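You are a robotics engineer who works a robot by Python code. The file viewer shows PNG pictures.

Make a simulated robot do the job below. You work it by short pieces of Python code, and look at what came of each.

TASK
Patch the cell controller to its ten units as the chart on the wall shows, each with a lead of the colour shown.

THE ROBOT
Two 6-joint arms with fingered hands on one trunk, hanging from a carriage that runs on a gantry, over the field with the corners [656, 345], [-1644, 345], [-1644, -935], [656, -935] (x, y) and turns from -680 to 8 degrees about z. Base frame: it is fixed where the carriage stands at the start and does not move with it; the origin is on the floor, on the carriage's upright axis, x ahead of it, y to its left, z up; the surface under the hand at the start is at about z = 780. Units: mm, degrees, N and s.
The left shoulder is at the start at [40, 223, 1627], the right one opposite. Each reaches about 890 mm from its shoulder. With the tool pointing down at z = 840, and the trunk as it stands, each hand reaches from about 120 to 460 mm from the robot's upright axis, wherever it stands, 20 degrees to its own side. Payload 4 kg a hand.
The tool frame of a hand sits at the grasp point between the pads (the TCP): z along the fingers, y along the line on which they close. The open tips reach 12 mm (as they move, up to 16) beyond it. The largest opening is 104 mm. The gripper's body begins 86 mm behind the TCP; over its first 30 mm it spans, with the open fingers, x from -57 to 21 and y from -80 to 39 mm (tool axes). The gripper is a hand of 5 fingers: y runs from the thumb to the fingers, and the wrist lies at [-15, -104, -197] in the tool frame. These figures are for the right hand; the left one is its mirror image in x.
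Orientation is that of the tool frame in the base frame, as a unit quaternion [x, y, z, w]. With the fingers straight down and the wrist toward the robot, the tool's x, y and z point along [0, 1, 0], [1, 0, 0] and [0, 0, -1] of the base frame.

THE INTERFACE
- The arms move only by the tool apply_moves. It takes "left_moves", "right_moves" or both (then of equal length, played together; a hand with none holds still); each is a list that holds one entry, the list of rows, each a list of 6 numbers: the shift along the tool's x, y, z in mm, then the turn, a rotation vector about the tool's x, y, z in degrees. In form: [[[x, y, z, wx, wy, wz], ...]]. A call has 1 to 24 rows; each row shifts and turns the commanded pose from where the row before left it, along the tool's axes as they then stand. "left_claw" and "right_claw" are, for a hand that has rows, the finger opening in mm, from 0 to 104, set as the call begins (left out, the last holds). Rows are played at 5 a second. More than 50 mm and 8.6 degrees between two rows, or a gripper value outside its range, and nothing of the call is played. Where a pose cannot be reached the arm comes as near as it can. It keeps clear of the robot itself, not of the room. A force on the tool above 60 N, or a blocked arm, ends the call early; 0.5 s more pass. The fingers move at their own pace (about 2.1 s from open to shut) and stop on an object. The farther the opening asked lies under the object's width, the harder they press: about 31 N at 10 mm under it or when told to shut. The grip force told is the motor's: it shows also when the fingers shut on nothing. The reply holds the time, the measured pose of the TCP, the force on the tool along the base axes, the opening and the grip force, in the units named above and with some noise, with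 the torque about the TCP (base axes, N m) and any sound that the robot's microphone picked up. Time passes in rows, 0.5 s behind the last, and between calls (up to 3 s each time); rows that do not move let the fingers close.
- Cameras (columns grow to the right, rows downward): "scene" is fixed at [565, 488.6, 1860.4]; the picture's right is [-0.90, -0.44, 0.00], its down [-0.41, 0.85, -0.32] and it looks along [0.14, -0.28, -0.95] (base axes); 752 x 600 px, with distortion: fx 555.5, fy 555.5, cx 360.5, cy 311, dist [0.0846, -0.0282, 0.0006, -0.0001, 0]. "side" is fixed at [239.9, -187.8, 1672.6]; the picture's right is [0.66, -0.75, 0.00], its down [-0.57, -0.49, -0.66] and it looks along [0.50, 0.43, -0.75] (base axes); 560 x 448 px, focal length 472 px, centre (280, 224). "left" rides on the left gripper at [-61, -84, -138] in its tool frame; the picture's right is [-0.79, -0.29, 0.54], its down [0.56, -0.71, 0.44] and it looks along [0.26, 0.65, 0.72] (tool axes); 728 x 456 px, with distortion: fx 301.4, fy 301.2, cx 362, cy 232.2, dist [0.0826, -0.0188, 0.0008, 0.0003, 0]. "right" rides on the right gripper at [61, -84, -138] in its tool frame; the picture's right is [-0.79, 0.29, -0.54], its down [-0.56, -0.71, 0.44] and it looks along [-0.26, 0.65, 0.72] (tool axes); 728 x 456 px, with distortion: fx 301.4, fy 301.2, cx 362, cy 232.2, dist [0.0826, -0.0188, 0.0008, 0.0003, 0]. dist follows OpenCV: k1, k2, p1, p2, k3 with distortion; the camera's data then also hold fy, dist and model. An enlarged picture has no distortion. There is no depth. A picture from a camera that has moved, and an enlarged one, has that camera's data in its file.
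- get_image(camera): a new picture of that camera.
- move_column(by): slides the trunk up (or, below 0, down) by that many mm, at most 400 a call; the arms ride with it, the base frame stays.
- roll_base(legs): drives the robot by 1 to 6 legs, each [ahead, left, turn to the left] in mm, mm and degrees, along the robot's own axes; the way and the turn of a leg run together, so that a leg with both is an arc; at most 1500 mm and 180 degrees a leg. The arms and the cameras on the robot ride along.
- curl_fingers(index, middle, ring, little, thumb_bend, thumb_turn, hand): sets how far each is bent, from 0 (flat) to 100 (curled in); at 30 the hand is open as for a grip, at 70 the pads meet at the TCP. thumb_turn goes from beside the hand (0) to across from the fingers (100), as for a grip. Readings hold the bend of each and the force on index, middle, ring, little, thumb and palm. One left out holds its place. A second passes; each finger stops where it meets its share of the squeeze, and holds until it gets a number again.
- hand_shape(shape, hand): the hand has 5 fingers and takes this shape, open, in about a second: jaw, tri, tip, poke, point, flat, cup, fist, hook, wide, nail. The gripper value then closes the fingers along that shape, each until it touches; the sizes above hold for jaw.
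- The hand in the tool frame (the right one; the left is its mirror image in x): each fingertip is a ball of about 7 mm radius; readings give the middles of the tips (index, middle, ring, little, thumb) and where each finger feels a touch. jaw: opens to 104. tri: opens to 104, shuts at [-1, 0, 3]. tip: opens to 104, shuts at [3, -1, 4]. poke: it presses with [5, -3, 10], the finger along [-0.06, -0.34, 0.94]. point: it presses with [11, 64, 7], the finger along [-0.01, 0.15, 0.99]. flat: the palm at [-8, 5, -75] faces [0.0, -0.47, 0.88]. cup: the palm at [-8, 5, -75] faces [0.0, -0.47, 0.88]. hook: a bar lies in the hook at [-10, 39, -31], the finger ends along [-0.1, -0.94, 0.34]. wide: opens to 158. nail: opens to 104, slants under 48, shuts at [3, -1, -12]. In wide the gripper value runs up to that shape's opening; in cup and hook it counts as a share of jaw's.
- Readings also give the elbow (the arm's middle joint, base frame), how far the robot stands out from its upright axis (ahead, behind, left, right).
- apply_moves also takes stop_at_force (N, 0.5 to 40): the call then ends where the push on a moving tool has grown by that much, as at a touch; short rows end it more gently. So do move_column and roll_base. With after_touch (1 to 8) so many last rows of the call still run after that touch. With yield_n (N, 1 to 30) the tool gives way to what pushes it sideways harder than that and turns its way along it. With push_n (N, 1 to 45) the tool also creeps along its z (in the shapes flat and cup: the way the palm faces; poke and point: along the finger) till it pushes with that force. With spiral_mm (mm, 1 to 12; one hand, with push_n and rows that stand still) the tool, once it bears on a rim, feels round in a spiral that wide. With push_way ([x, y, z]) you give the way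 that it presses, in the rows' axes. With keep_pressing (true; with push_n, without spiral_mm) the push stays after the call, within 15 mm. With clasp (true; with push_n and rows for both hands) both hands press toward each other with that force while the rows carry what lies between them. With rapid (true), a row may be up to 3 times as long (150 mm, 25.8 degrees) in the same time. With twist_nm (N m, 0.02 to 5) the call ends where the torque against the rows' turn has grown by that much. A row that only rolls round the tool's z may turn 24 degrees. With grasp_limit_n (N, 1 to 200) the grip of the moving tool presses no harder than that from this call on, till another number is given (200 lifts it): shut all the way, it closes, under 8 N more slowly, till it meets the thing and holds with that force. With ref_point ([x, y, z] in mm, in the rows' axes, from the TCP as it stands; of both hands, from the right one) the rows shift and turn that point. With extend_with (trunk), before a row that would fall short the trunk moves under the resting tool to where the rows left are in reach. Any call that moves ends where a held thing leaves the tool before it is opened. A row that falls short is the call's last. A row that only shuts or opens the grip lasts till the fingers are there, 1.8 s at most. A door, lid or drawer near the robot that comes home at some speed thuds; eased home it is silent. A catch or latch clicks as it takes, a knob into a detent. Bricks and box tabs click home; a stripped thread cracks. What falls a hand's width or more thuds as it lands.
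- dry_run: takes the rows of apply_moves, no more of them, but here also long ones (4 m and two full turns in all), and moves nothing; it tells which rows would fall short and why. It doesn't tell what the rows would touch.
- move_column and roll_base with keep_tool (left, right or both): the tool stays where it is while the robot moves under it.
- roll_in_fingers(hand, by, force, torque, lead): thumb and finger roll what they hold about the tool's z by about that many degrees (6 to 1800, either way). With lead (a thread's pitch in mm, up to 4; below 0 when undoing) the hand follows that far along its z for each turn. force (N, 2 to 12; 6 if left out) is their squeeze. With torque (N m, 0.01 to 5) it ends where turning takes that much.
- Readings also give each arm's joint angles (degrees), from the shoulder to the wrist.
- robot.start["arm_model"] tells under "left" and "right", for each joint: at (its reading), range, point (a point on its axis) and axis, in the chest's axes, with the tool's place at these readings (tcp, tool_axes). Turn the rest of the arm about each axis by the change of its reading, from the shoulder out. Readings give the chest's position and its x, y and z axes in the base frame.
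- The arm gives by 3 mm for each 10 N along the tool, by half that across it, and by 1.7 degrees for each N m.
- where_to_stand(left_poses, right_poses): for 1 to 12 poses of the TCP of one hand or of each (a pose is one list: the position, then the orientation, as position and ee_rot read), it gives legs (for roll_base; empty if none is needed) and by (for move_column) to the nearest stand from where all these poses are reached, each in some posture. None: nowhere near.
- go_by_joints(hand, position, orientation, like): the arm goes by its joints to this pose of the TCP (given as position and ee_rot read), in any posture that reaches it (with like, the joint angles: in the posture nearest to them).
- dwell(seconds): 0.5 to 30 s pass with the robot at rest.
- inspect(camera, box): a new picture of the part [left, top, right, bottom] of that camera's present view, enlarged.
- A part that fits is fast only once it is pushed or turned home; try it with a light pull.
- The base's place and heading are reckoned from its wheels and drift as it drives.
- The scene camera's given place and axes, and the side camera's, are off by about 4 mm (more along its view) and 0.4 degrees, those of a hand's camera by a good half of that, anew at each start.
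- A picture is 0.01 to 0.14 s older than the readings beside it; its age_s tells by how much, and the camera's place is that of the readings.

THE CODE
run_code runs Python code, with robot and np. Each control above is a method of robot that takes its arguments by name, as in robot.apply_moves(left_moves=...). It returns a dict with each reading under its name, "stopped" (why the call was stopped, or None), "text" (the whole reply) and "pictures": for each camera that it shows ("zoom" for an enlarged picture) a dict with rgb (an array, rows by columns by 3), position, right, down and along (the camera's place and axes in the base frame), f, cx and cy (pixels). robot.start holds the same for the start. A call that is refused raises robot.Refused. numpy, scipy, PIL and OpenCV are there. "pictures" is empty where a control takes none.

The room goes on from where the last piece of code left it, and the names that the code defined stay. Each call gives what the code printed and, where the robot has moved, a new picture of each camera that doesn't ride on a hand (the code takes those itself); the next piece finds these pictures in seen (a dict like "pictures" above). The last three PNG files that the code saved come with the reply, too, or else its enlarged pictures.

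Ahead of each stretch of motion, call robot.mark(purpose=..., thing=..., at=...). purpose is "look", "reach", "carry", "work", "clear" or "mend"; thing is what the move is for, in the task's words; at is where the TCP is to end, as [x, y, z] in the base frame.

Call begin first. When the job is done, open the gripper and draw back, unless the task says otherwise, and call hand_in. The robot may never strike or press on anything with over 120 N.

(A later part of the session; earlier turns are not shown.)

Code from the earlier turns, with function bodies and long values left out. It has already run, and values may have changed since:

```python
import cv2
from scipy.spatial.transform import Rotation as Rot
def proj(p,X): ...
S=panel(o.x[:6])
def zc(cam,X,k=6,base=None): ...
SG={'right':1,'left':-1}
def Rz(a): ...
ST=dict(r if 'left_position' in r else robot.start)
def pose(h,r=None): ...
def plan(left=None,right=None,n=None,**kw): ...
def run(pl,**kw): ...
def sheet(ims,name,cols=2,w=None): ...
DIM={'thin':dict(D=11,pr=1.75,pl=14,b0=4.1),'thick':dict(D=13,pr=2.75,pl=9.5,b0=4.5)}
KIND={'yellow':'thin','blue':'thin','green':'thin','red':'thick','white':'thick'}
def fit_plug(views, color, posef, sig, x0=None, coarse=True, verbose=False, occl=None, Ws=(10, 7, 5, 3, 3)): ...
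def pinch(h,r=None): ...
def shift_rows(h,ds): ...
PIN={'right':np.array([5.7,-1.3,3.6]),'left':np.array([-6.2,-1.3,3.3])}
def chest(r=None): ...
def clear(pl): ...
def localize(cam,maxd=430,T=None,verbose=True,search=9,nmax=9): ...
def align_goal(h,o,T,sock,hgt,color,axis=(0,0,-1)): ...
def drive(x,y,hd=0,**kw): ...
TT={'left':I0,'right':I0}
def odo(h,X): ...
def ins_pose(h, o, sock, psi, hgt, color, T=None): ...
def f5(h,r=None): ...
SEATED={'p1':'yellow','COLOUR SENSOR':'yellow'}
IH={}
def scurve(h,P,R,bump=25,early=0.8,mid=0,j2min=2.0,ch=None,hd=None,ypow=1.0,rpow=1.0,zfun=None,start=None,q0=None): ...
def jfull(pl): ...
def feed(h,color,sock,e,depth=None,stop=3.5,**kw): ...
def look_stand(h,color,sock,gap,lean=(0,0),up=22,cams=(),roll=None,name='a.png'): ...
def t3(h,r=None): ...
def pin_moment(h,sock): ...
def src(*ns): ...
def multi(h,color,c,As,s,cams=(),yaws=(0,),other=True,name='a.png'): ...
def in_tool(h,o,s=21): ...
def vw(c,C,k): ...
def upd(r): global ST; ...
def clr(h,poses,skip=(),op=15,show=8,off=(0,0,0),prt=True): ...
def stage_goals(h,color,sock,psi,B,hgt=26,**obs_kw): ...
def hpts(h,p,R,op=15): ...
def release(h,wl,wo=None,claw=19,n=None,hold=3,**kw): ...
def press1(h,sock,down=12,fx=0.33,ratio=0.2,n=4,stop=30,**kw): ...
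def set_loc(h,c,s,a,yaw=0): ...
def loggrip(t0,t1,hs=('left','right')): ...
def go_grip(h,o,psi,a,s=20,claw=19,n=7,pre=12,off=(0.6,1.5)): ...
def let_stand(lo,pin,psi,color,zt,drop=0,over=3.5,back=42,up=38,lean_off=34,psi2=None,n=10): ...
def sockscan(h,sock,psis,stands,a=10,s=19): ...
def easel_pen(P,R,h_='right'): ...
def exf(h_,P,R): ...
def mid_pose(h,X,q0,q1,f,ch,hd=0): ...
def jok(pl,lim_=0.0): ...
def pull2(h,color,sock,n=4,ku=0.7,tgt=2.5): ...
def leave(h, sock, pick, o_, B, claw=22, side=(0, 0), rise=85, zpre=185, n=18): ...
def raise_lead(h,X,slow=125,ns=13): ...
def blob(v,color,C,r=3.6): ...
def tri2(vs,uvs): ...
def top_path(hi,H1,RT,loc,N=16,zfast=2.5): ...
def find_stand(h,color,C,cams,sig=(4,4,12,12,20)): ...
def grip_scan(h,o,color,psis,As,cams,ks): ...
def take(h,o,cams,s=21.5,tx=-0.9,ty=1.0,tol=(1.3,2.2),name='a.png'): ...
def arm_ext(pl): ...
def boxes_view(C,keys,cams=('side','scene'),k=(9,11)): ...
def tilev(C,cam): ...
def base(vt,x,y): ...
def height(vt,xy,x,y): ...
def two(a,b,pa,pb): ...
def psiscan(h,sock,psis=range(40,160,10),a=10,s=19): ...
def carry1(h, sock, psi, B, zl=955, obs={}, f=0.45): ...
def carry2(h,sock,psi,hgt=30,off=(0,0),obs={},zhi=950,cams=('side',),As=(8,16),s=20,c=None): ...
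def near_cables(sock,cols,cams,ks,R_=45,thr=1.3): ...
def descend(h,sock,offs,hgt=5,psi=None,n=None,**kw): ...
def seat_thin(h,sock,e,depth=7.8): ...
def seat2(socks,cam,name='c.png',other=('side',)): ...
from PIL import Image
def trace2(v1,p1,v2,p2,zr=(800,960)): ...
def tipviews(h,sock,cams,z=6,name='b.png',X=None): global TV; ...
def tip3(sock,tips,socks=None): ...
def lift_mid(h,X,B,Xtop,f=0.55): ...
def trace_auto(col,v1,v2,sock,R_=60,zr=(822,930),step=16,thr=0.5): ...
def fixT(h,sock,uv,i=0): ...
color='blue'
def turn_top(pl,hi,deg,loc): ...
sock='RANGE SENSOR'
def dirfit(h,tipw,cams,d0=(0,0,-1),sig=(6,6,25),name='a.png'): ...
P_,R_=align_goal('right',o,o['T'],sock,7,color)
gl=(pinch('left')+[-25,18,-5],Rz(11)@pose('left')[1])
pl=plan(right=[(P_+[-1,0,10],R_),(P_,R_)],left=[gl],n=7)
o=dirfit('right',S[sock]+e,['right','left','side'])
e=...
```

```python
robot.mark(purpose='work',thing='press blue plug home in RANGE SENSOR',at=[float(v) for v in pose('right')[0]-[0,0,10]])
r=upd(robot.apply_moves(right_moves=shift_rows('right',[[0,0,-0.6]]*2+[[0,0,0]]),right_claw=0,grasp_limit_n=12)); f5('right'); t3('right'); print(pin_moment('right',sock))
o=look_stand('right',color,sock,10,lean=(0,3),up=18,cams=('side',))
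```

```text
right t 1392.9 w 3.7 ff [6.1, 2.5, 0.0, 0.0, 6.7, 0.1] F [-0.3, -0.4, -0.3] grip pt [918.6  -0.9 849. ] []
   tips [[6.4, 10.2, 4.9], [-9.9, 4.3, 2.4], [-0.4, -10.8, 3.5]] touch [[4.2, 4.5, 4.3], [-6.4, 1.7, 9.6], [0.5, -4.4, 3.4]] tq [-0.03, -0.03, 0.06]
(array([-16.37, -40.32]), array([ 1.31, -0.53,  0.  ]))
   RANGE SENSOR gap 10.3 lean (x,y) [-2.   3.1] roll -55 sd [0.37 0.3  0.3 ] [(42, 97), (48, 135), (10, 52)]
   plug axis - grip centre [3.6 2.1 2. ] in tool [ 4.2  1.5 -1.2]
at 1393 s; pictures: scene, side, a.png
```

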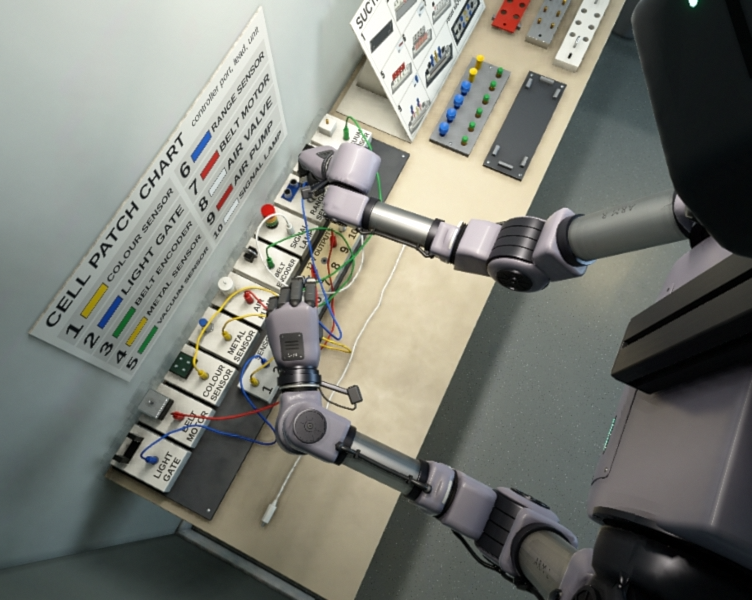

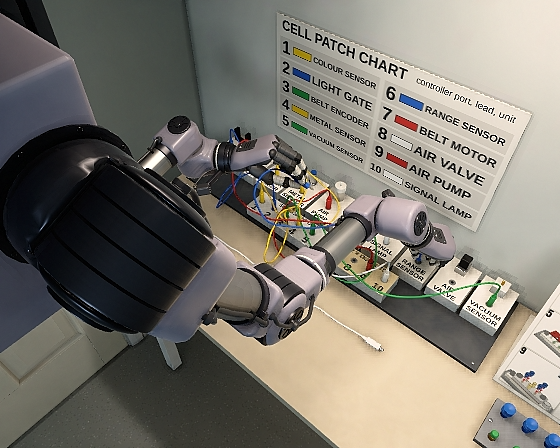

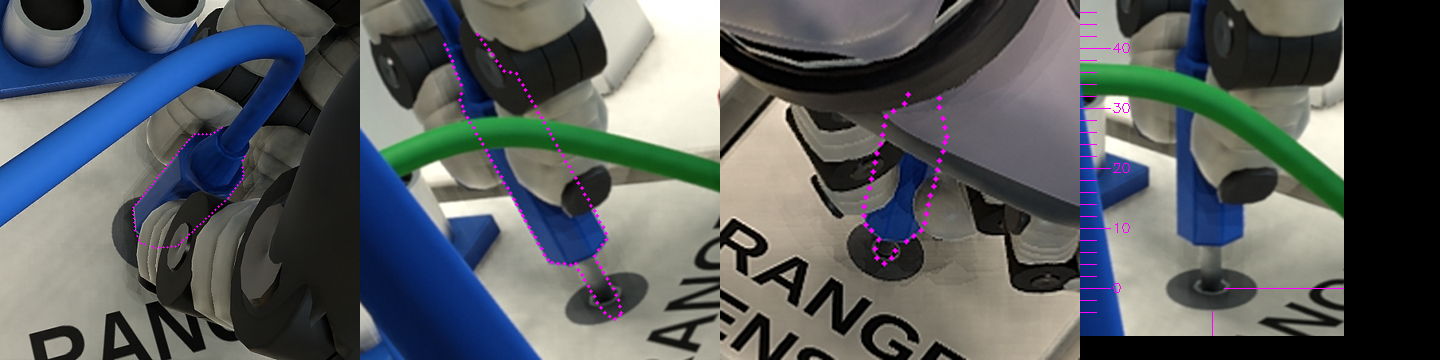

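```python
r=upd(robot.apply_moves(right_moves=shift_rows('right',[[-0.25,-0.15,-1.6]]*4))); f5('right'); t3('right'); print(pin_moment('right',sock))
o=look_stand('right',color,sock,8,lean=(0,1),up=18,cams=('side',))
```

```text
right t 1394.0 w 3.0 ff [10.0, 2.6, 0.0, 0.0, 10.3, 0.0] F [-0.2, -0.3, 4.2] grip pt [918.6  -1.1 845.2] []
   tips [[5.7, 9.8, 3.8], [-9.9, 2.7, 2.3], [-0.6, -9.1, 3.0]] touch [[4.6, 6.0, 4.6], [-5.4, 2.3, 4.3], [1.0, -5.1, 3.1]] tq [-0.02, 0.0, -0.01]
(array([-4.41, -7.57]), array([ 0.28, -0.16,  0.  ]))
   RANGE SENSOR gap 6.5 lean (x,y) [-0.2  1.7] roll -55 sd [0.38 0.33 0.36] [(52, 106), (49, 138), (9, 53)]
   plug axis - grip centre [3.7 1.6 2.1] in tool [ 3.9  1.9 -1.3]
at 1394 s; pictures: scene, side, a.png
```

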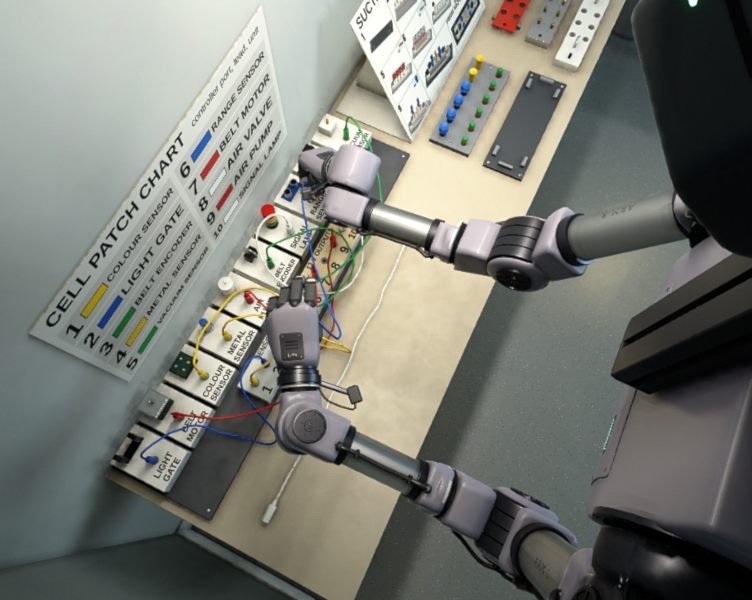

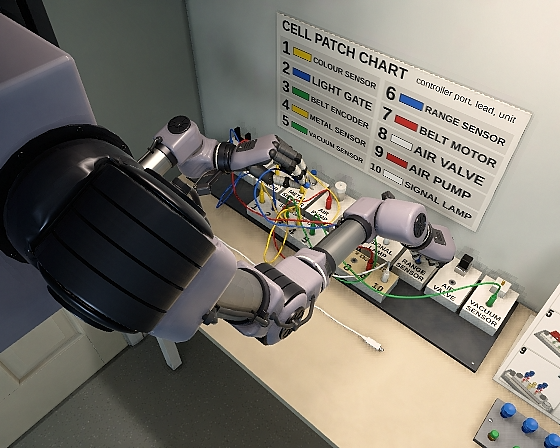

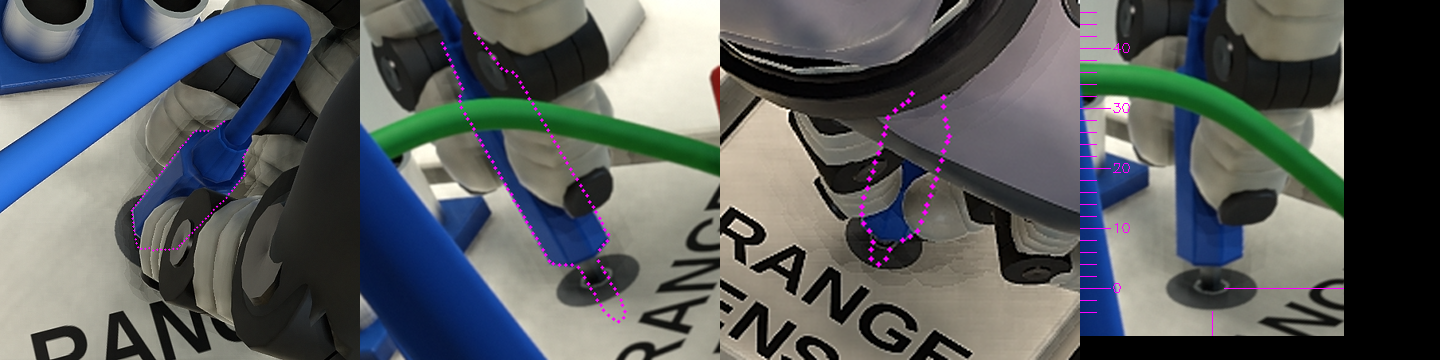

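```python
ok=press1('right',sock,11,fx=.22,ratio=.28,n=5,grasp_limit_n=200); print(ok)
o=look_stand('right',color,sock,3,up=18,cams=('side',))
```

```text
right t 1395.4 w 0.1 ff [24.5, 0.1, 0.1, 0.1, 28.1, 0.0] F [2.0, 1.1, 10.6] grip pt [918.4   1.5 837.9] ['heard: snap']
   tips [[7.2, 11.1, 4.7], [-10.5, -2.1, -1.0], [-2.2, -6.7, 1.3]] touch [[3.7, 8.0, 5.3], None, [-3.3, -2.1, 1.5]] tq [0.01, -0.14, 0.03]
   side [4.5 0.1 0. ]
True
   RANGE SENSOR gap 0.3 lean (x,y) [ 1.3 -0. ] roll -52 sd [0.42 0.31 0.42] [(39, 117), (43, 140), (2, 53)]
   plug axis - grip centre [ 4.6 -1.9  3.2] in tool [ 2.   4.7 -2.8]
at 1395 s; pictures: scene, side, a.png
```

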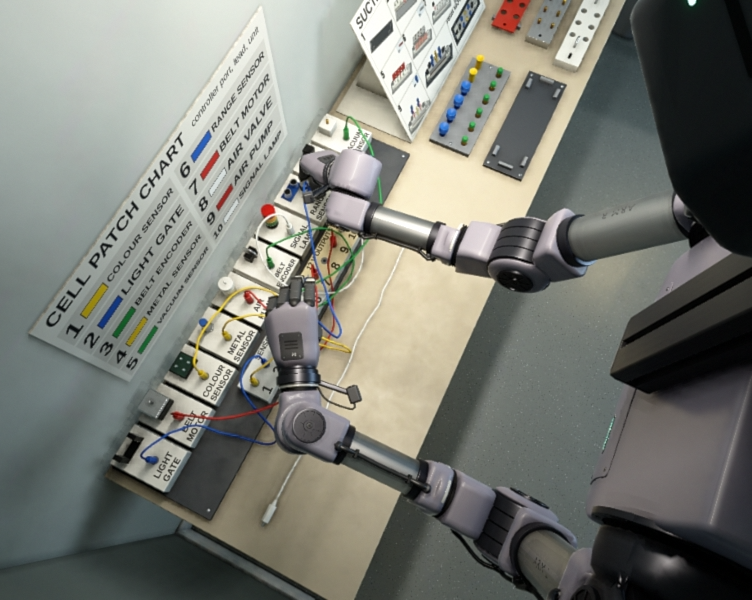

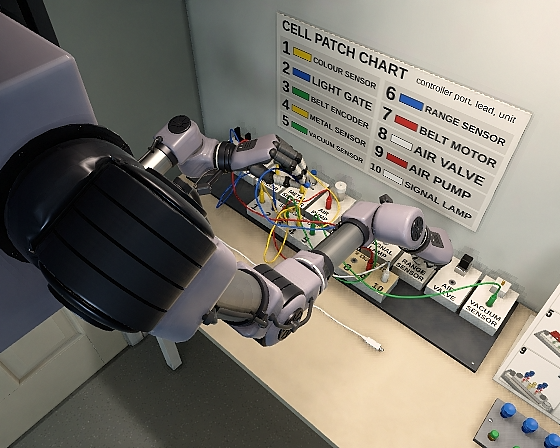

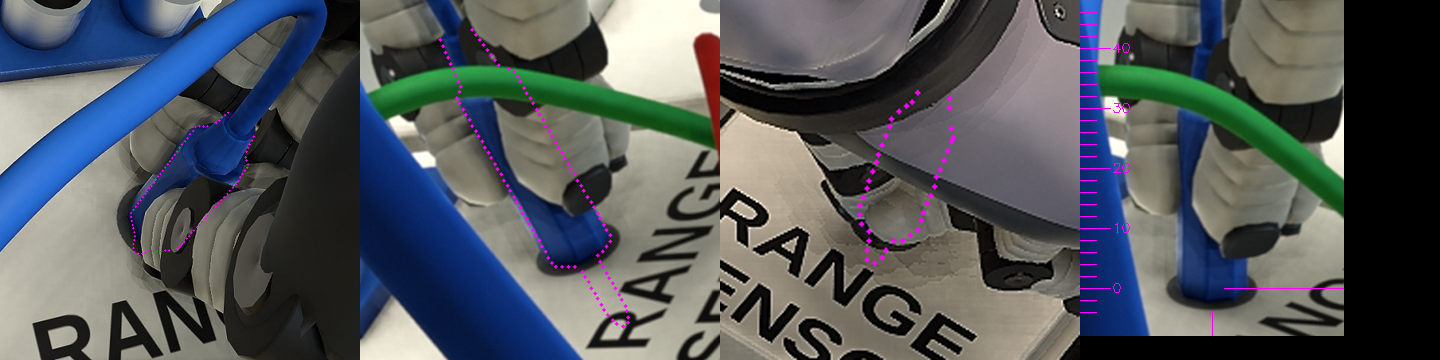

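```python
f=pull2('right',color,sock,tgt=1.5,ku=0.62); o=look_stand('right',color,sock,0.3,up=18)
SEATED[sock]='blue'; HOLD={'left'}
b=zc('side',S['p6']+[0,0,30],6); Image.fromarray(b['rgb']).save('b.png')
for psi_ in (120,128,135,142,150):
    P_,R_=ins_pose('left',IH['left'],'p6',psi_,0,color); p_=P_-R_@PIN['left']; print(psi_,end='')
    clr('left',[(p_+[0,0,dz],R_) for dz in (-16,0,20)],op=11,show=22,skip=('units','ctrl'))
```

```text
right t 1396.5 w 0.1 ff [24.6, 0.0, 0.1, 0.0, 26.0, 0.0] F [3.1, 0.2, -1.2] grip pt [917.5   1.4 838. ] []
   RANGE SENSOR gap 0.1 lean (x,y) [1.3 0.3] roll -50 sd [0.42 0.3  0.38] [(39, 112), (47, 141)]
   plug axis - grip centre [ 5.  -1.9  2.9] in tool [ 2.2  5.1 -2.5]
120   left clear: p5/rDIP 3 @0, p7/iDIP 16 @0
128   left clear: p5/rDIP 8 @0, p7/iDIP 14 @0
135   left clear: p5/rDIP 12 @0, p7/iDIP 12 @0
142   left clear: p7/iDIP 11 @0, p5/tIP 13 @0
150   left clear: p7/iDIP 10 @0, p5/tIP 12 @0
at 1397 s; pictures: scene, side, a.png, b.png
```

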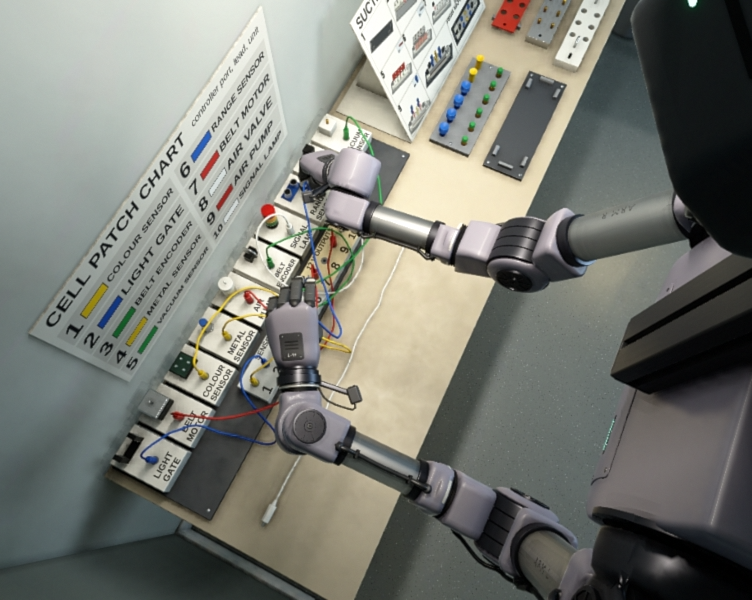

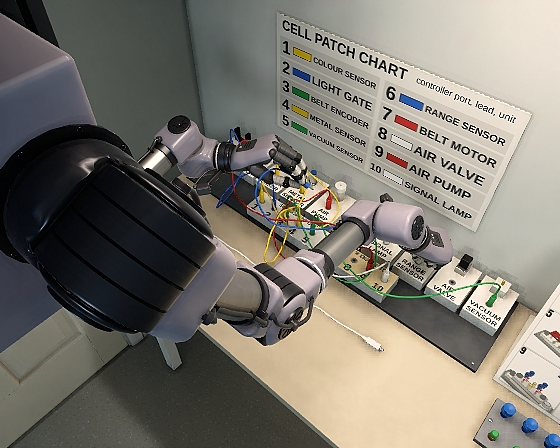

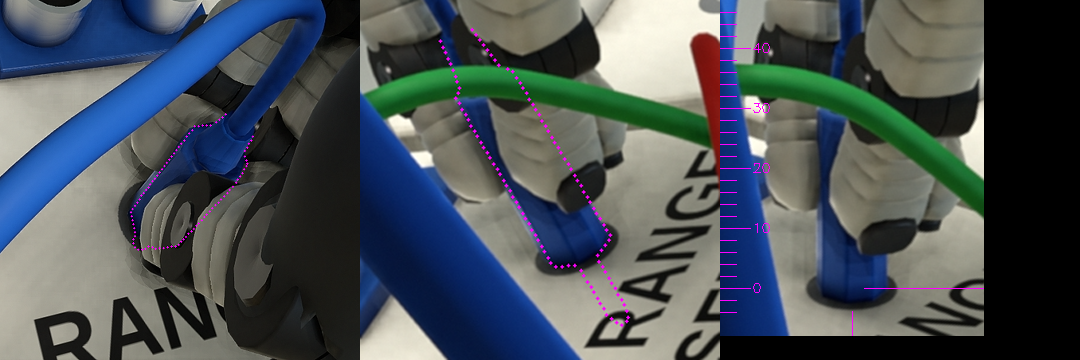

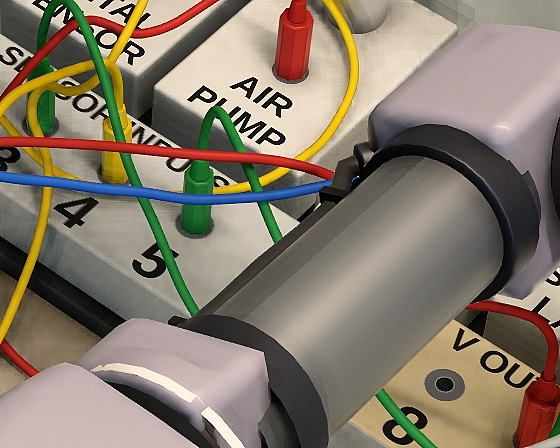

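```python
B=(218,92); psi=136; sock='p6'; h='left'
G,QG,chB=stage_goals('left',color,sock,psi,B,hgt=30,zmin=985,xmax=800)
ch,hd=chest(); dB=chB-ch
gL=(G['left'][0]-dB+[-25,0,95],G['left'][1]); gR=(G['right'][0]-dB,G['right'][1]); print(gL[0].round(0),gR[0].round(0))
P=pinch('right'); R=pose('right')[1]
w=[(P+[0,-1,14],R),(P+[-1,-2,50],R),(P+[-6,-6,118],R)]; w+=scurve('right',*gR,bump=25,start=w[-1])[2:]
pl=release('right',w,scurve('left',*gL,bump=5),n=21); jfull(pl); clear(pl); clr('right',pl['right'],op=17,show=20,skip=('RANGE SENSOR',)); clr('left',pl['left'],op=11,show=50)
plB={k:[(p+dB,R_) for p,R_ in pl[k][-1:]] for k in pl}; clear(plB); clr('right',plB['right'],op=17,show=50); clr('left',plB['left'],op=11,show=60)
for k in pl: print(k,[(p+R_@PIN[k]).round(0).astype(int).tolist() for p,R_ in pl[k]][::2])
```

```text
left p6 [826. 187. 889.] [ 35  -5  58  35 -70 -46] e0 j12 seated [ 38  -4  43  38 -62 -53] e0 j14
observer right [  2.  -9. 104.  38. -40. -58.] pinch [800. -25. 985.] cam [ 635.  -44. 1025.] wrist [ 667. -106. 1060.] uv [ 57. 199.] dist 356 pin dir [ 0.77 -0.24 -0.58] cost 1.3
[877. 361. 984.] [876. 149. 985.]
  right 24 rows; end q [  2.  -9. 105.  38. -40. -58.] j2 margin 2.1 err 0.0 min|q6| 40 max joint step 9 row max 31 mm 5.2 deg
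  left 24 rows; end q [ 30.  -7.  83.  31. -87. -35.] j2 margin 1.9 err 0.0 min|q6| 62 max joint step 3 row max 8 mm 2.3 deg
  right lowest 832 lowest over panel 832 max x 953 y -78..169
  left lowest 977 lowest over panel 977 max x 952 y 223..534
  hands apart 150; pinch distance max 332
   right clear: units/itip 10 @0, cR2/iDIP 13 @0, dRANGE/itip 17 @0, cR1/iDIP 18 @0
   left clear: >50
  right lowest 970 lowest over panel 970 max x 827 y -171..-5
  left lowest 977 lowest over panel 977 max x 876 y 162..360
  hands apart 169; pinch distance max 221
   right clear: >50
   left clear: >60
right [[922, 8, 840], [922, 8, 840], [921, 6, 880], [918, 3, 940], [913, 10, 969], [908, 32, 982], [903, 46, 991], [898, 55, 995], [893, 69, 996], [888, 90, 994], [883, 116, 990], [878, 144, 986]]
left [[779, 236, 1019], [788, 247, 1018], [796, 257, 1016], [805, 268, 1014], [814, 279, 1011], [823, 291, 1008], [831, 302, 1005], [840, 313, 1001], [849, 325, 998], [858, 336, 994], [866, 347, 990], [875, 358, 986]]
at 1397 s; pictures: none, as the robot has not moved
```

```python
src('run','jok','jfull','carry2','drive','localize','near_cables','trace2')
print(B, G if 'G' in globals() else None)
print(pose('left'),pose('right'),chest())
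```

```text
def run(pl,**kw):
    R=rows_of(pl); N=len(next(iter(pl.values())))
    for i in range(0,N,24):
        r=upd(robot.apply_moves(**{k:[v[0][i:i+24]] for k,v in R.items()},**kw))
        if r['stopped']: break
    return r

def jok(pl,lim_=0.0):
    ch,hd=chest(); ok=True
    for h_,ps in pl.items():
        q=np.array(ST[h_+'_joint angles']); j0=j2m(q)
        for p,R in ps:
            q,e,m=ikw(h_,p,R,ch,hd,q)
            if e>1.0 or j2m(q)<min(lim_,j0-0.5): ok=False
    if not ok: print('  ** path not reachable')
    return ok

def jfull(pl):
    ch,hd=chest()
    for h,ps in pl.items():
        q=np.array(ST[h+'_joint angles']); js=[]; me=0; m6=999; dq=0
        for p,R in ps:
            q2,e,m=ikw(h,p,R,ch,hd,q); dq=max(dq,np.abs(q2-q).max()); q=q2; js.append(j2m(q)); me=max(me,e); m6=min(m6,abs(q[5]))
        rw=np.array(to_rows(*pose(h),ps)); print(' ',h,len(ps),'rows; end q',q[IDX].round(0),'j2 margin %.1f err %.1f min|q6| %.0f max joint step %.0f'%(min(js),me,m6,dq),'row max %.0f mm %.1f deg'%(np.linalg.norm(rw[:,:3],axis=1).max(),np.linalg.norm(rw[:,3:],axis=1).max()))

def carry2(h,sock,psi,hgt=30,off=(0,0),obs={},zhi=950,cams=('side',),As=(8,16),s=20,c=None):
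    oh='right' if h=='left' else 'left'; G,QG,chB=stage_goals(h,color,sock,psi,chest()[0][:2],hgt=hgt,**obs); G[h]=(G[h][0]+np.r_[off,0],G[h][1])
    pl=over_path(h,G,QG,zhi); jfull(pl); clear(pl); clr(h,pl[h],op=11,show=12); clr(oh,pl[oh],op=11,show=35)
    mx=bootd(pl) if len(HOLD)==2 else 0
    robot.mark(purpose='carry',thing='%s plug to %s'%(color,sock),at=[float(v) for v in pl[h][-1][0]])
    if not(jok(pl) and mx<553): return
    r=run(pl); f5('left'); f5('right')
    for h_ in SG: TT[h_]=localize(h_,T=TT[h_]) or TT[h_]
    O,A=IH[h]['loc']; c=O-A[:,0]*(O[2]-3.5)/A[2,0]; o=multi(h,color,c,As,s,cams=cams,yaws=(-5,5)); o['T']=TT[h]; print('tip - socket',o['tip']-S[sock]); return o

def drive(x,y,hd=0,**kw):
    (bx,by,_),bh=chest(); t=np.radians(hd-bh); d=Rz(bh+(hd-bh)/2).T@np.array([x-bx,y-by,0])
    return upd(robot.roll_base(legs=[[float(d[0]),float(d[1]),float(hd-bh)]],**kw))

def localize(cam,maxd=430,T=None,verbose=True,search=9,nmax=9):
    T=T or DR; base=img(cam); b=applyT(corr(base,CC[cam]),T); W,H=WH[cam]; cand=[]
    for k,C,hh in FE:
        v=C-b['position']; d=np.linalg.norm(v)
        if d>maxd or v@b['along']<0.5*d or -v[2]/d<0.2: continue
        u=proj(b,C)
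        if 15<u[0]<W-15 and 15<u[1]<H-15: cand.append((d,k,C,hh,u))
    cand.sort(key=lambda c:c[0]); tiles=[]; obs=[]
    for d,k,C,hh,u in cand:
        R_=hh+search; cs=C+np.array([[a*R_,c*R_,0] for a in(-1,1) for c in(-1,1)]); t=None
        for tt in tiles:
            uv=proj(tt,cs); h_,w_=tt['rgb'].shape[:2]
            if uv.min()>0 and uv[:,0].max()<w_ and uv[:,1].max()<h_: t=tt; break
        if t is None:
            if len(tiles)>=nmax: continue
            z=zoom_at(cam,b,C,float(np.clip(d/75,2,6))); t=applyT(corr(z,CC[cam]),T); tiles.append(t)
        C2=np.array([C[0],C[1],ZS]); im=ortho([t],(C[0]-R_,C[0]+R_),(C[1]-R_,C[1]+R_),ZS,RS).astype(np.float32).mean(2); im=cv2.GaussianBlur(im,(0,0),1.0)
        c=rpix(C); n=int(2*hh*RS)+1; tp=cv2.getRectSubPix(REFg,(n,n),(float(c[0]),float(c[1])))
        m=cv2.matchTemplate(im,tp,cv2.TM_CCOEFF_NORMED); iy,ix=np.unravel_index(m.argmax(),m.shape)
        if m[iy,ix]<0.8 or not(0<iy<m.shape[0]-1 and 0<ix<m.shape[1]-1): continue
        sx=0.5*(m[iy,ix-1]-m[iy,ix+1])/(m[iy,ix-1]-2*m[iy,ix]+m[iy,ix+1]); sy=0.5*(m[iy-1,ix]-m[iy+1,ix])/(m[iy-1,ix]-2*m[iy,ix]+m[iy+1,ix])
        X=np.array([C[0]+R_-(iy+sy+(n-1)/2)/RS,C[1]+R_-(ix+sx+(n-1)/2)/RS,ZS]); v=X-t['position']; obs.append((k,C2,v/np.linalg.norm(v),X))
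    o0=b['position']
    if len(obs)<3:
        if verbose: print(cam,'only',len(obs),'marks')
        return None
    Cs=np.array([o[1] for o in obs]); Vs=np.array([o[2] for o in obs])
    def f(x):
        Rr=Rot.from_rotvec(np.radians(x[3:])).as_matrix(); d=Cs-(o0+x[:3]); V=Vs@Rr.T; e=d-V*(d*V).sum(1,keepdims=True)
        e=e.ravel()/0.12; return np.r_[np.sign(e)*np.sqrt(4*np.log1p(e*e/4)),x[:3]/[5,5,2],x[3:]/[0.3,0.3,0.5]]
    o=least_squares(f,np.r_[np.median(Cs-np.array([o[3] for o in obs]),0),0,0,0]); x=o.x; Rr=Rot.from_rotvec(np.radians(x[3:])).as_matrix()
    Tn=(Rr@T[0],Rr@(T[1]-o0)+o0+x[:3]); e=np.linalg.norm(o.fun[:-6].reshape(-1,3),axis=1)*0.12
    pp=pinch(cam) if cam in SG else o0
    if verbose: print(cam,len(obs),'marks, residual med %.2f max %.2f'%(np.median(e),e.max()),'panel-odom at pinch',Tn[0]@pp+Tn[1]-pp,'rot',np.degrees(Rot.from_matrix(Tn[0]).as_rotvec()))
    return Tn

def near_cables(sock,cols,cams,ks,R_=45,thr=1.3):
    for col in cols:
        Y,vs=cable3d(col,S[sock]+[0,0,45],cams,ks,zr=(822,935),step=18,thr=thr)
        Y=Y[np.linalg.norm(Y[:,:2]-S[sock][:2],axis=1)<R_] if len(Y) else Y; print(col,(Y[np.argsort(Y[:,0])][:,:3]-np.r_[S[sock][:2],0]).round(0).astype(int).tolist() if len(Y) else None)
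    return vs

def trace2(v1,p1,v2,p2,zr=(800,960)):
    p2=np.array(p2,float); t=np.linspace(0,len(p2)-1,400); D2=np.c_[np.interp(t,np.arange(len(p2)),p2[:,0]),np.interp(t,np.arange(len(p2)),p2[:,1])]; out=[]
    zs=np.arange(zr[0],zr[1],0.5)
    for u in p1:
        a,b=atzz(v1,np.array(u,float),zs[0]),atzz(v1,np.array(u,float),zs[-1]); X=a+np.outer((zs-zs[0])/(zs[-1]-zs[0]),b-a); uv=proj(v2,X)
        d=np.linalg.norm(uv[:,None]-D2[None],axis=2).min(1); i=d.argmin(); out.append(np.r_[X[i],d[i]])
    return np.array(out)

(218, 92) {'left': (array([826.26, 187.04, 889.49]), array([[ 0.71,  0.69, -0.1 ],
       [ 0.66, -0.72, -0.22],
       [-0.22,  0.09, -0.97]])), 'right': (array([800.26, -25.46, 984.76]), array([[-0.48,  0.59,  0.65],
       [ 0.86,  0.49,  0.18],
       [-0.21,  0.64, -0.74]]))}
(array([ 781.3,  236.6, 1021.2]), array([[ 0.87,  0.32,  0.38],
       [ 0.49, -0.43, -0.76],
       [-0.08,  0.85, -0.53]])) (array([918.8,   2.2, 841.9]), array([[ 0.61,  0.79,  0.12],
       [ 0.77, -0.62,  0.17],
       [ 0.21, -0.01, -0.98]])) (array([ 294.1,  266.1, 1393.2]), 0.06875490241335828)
at 1397 s; pictures: none, as the robot has not moved
```

```python
jfull(pl)
robot.mark(purpose='carry',thing='blue plug of lead 6 to port 6',at=[float(v) for v in pl['left'][-1][0]])
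if jok(pl):
    r=run(pl,right_claw=23); print(r['stopped']); f5('left'); f5('right')
    print({k:np.round(v,1) for k,v in ST.items() if 'force' in k and 'finger' not in k})
```

```text
right 24 rows; end q [  2.  -9. 105.  38. -40. -58.] j2 margin 2.1 err 0.0 min|q6| 40 max joint step 9 row max 31 mm 5.2 deg
  left 24 rows; end q [ 30.  -7.  83.  31. -87. -35.] j2 margin 1.9 err 0.0 min|q6| 62 max joint step 3 row max 8 mm 2.3 deg
None
  left t 1401.8 w 5.5 ff [3.8, 3.8, 0.0, 0.1, 5.5, 0.0] F [-0.7, 0.8, -0.1] grip pt [883.1 367.7 980.8] []
  right t 1401.8 w 26.2 ff [0.0, 0.0, 0.0, 0.0, 0.1, 0.0] F [-0.6, -0.1, 1.3] grip pt [880.1 140.5 986.9] []
{'left_force': array([-0.7,  0.8, -0.1]), 'left_grip_force': np.float64(6.2), 'right_force': array([-0.6, -0.1,  1.3]), 'right_grip_force': np.float64(0.1)}
at 1402 s; pictures: scene, side
```

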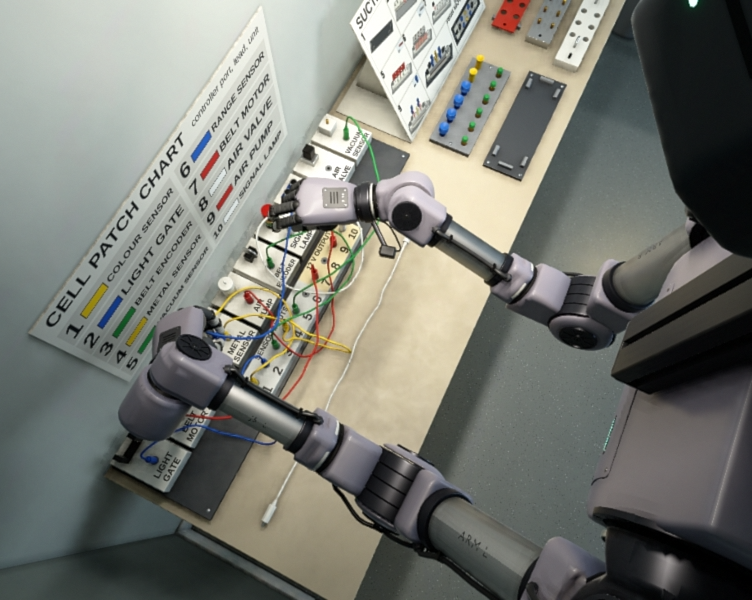

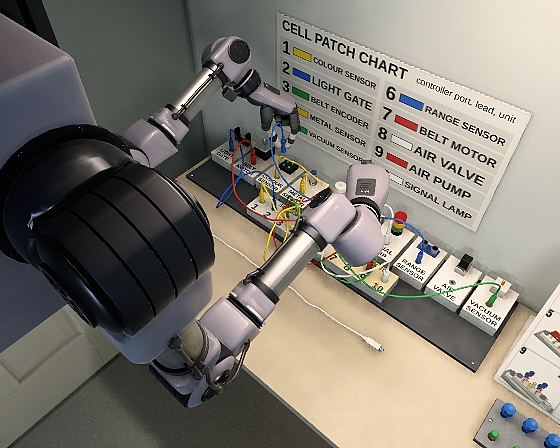

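```python
drive(*B); print(chest()); f5('left'); f5('right')
for h_ in SG: TT[h_]=localize(h_,T=TT[h_]) or TT[h_]
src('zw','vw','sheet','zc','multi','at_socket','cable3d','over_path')
```

```text
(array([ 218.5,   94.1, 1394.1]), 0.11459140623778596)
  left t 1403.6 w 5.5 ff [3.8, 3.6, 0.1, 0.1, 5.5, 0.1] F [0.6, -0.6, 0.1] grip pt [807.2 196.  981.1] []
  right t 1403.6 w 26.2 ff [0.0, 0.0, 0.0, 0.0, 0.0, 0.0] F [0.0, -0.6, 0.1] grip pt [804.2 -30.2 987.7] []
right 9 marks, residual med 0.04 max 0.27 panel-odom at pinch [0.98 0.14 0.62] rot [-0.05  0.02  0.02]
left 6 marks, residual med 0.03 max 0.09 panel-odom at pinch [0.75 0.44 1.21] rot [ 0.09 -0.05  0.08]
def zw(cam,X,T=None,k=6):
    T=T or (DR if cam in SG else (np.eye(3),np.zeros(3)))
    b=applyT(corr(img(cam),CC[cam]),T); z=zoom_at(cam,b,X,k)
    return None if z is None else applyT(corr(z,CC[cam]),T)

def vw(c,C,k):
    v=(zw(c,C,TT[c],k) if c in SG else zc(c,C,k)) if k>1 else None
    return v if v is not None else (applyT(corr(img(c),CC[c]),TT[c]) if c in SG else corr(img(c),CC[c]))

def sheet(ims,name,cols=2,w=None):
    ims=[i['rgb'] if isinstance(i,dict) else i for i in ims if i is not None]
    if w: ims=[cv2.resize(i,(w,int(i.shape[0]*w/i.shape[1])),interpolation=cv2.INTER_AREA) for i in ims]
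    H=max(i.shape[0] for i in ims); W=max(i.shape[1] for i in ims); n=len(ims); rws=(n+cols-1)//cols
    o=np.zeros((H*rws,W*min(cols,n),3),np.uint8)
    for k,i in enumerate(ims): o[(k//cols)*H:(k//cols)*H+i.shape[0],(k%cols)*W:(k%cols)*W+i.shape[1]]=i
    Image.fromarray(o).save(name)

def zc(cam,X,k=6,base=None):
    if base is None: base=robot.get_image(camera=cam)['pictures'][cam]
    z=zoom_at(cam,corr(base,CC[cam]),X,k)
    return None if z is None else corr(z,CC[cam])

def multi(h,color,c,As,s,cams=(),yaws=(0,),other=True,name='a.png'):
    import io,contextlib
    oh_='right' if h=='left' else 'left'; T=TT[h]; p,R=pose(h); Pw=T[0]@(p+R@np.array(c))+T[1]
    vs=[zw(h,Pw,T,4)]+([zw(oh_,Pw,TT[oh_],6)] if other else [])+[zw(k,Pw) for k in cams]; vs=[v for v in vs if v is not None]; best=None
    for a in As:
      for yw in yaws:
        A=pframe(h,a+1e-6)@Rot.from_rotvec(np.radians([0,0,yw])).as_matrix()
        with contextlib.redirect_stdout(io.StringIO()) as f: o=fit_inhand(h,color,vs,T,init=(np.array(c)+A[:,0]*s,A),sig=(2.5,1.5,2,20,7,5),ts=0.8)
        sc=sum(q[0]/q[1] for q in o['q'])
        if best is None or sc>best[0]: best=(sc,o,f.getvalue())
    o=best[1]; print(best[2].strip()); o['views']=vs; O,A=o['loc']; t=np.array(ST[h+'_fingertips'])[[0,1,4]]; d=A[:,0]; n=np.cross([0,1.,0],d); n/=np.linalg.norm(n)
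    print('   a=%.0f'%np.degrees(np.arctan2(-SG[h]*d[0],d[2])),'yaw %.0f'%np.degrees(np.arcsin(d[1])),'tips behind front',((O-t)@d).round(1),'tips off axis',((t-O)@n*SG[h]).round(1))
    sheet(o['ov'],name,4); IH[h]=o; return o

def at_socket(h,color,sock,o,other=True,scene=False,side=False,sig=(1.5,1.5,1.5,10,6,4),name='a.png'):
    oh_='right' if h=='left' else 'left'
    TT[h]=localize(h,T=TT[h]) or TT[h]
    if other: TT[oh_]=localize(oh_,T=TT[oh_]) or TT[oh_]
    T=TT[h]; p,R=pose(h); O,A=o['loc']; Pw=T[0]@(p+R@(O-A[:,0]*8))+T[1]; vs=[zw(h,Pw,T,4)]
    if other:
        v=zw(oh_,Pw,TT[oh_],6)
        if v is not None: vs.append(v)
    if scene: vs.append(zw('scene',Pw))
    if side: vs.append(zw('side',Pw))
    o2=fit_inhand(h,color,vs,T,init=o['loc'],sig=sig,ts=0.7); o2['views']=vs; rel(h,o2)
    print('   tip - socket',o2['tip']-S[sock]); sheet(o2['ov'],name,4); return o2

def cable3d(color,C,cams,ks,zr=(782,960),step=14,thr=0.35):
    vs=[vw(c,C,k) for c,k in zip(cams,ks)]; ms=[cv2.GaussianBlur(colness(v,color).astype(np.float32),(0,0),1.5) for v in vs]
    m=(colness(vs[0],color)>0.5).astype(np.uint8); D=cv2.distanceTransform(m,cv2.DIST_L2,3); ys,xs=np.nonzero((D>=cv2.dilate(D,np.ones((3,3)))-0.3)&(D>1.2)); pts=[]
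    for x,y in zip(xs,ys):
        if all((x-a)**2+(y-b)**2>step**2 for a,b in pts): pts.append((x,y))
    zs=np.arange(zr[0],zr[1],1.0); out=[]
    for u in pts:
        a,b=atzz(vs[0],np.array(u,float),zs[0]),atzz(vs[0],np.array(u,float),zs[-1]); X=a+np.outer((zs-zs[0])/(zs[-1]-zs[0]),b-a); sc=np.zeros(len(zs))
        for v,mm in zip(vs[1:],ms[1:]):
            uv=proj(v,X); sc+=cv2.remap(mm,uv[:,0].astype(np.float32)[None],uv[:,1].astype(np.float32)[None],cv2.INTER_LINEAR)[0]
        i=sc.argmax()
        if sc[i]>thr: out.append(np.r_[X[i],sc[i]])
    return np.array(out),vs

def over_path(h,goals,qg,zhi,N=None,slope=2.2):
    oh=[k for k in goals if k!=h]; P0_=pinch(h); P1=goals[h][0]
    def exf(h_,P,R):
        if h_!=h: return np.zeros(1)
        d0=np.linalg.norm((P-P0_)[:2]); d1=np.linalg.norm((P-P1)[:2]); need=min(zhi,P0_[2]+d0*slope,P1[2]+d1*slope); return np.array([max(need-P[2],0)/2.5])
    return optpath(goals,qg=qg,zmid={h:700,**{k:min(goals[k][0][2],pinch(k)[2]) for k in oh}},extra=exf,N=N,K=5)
at 1404 s; pictures: scene, side, 8604_zoom.png, 8605_zoom.png, 8606_zoom.png
```

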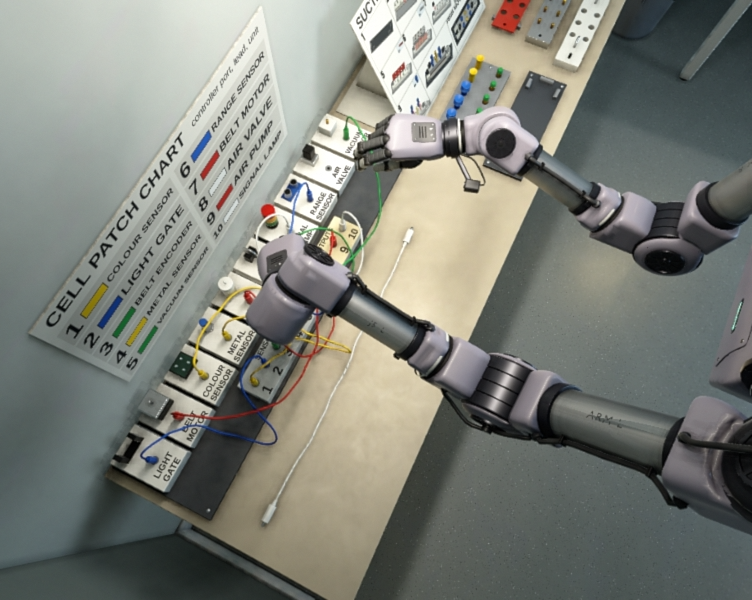

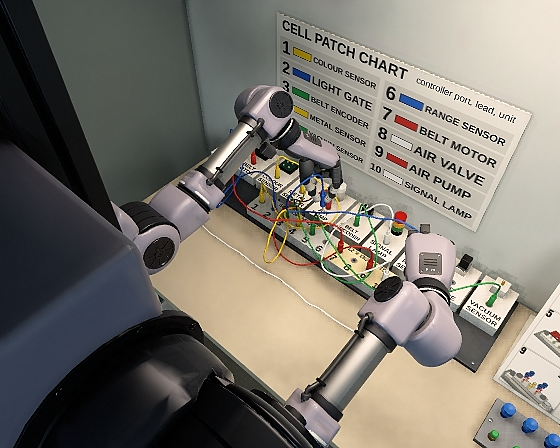

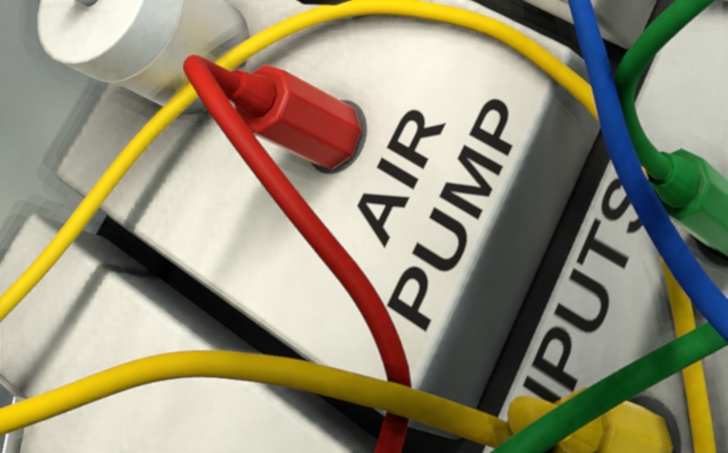

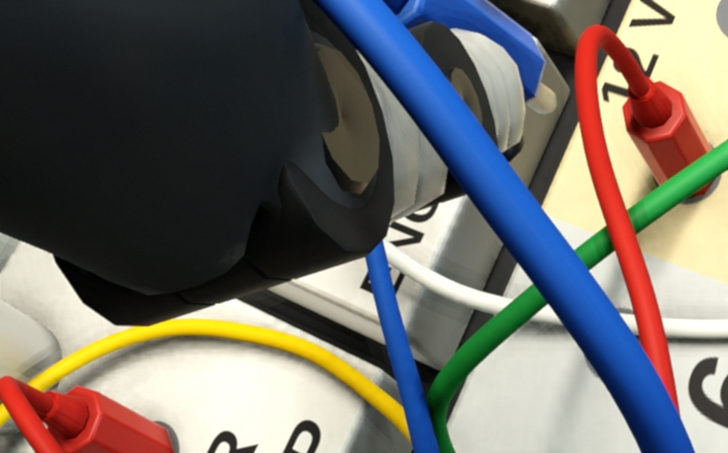

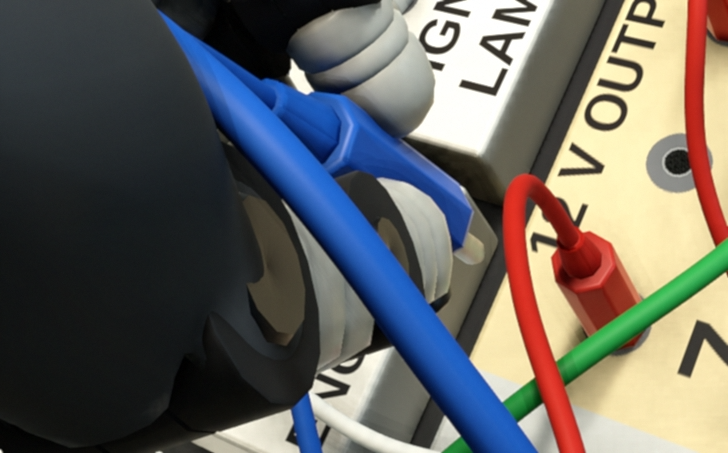

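```python
C=S['p6']+[0,0,35]
vs=[vw('side',C,6),vw('right',C,3.5),vw('left',C,2.5)]
ims=[]
for v in vs:
    im=v['rgb'].copy()
    for z in (0,20,40,60,80):
        u=proj(v,S['p6']+[0,0,z]); cv2.circle(im,(int(u[0]),int(u[1])),3,(255,0,255),-1)
    ims.append(im)
sheet(ims,'a.png',2)
print(S['p6'],S['p5'],S['p7'])
```

```text
[832.29 189.32 821.98] [832.37 229.32 821.98] [832.22 149.32 821.98]
at 1404 s; pictures: a.png
```

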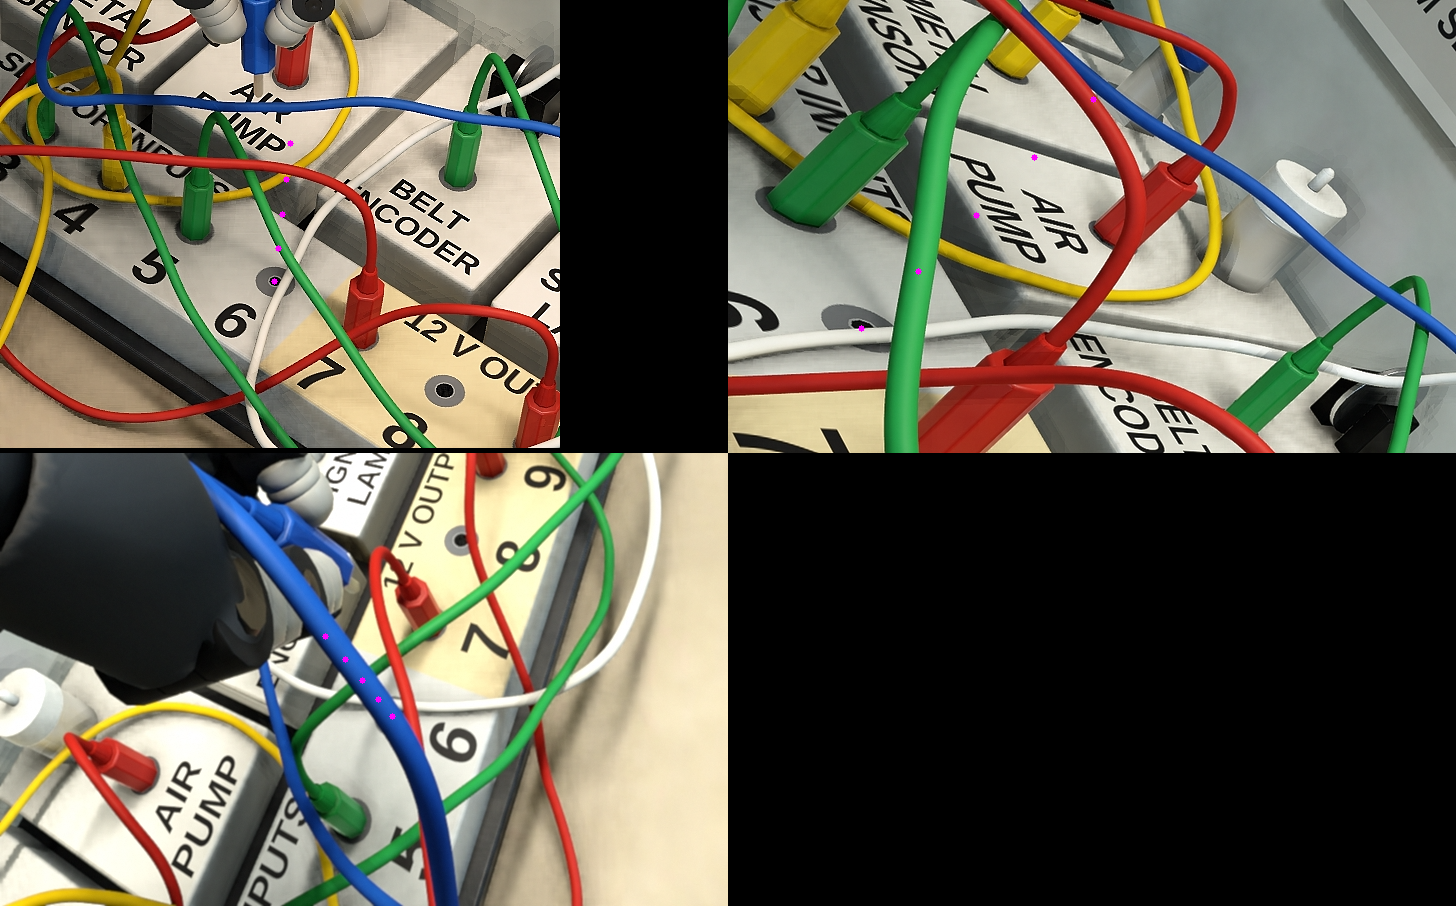

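```python
o0=np.r_[S['p6'][:2],0,0]
print('green',(trace2(vs[0],[(217,118),(232,140),(245,175),(262,215),(282,255),(305,295),(330,335)],vs[1],[(272,25),(237,60),(217,110),(202,190),(189,270),(177,360),(172,445)])-o0).round(0).tolist())
print('red',(trace2(vs[0],[(370,260),(371,220),(355,192),(325,173),(280,164),(240,162),(200,160)],vs[1],[(332,335),(382,280),(409,220),(394,150),(357,90),(302,25),(280,0)])-o0).round(0).tolist())
print('blue',(trace2(vs[0],[(150,102),(200,105),(250,107),(300,105),(350,103),(450,115),(550,130)],vs[1],[(302,10),(330,55),(367,95),(462,150),(542,195),(632,275),(722,335)])-o0).round(0).tolist())
print('white',(trace2(vs[0],[(255,350),(272,305),(282,280),(292,255),(320,210),(370,165),(430,130)],vs[1],[(2,350),(132,330),(272,320),(372,325),(522,345),(640,378),(725,375)])-o0).round(1).tolist())
O,A=IH['left']['loc']; c=O-A[:,0]*(O[2]-3.5)/A[2,0]; o=multi('left','blue',c,(8,16),20,cams=('side',),yaws=(-5,5)); o['T']=TT['left']; print('tip - socket',o['tip']-S[sock])
```

```text
green [[-2.0, 32.0, 894.0, 1.0], [-13.0, 17.0, 902.0, 2.0], [-24.0, 3.0, 903.0, 0.0], [-31.0, -11.0, 898.0, 0.0], [5.0, 2.0, 832.0, 0.0], [-1.0, -15.0, 827.0, 9.0], [-29.0, -45.0, 854.0, 18.0]]
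red [[1.0, -39.0, 866.0, 0.0], [-11.0, -44.0, 902.0, 1.0], [14.0, -21.0, 878.0, 0.0], [65.0, 23.0, 812.0, 0.0], [-19.0, -8.0, 912.0, 0.0], [-29.0, 2.0, 915.0, 15.0], [-26.0, 21.0, 900.0, 90.0]]
blue [[4.0, 68.0, 872.0, 124.0], [-1.0, 41.0, 894.0, 41.0], [10.0, 26.0, 894.0, 0.0], [24.0, 13.0, 894.0, 1.0], [33.0, -3.0, 898.0, 0.0], [48.0, -37.0, 904.0, 1.0], [60.0, -72.0, 912.0, 5.0]]
white [[-32.3, -15.2, 823.0, 22.7], [-11.7, -7.4, 824.5, 0.5], [0.3, -3.0, 825.0, 1.0], [13.6, 2.2, 824.0, 0.4], [37.1, 6.5, 827.0, 0.5], [63.8, 2.5, 834.0, 0.9], [85.3, -9.6, 845.5, 0.3]]
left x [-1.93  0.66  1.81 -9.   -4.78 -5.34 -0.16  0.15 -0.04] sd [0.65 0.36 0.17 0.57 0.28 0.08 0.43 0.41 0.6 ] [(31, 124), (138, 255), (41, 70)] 
   tip [804.63 187.57 951.44] dir [-0.09 -0.16 -0.98] tilt 10.3 in tool: O [ 0.1   1.5  21.74] d [ 0.06 -0.04  1.  ]
   a=3 yaw -2 tips behind front [20.1 17.2 18.9] tips off axis [  5.4 -10.8  -1.4]
tip - socket [-27.66  -1.76 129.46]
at 1404 s; pictures: a.png
```

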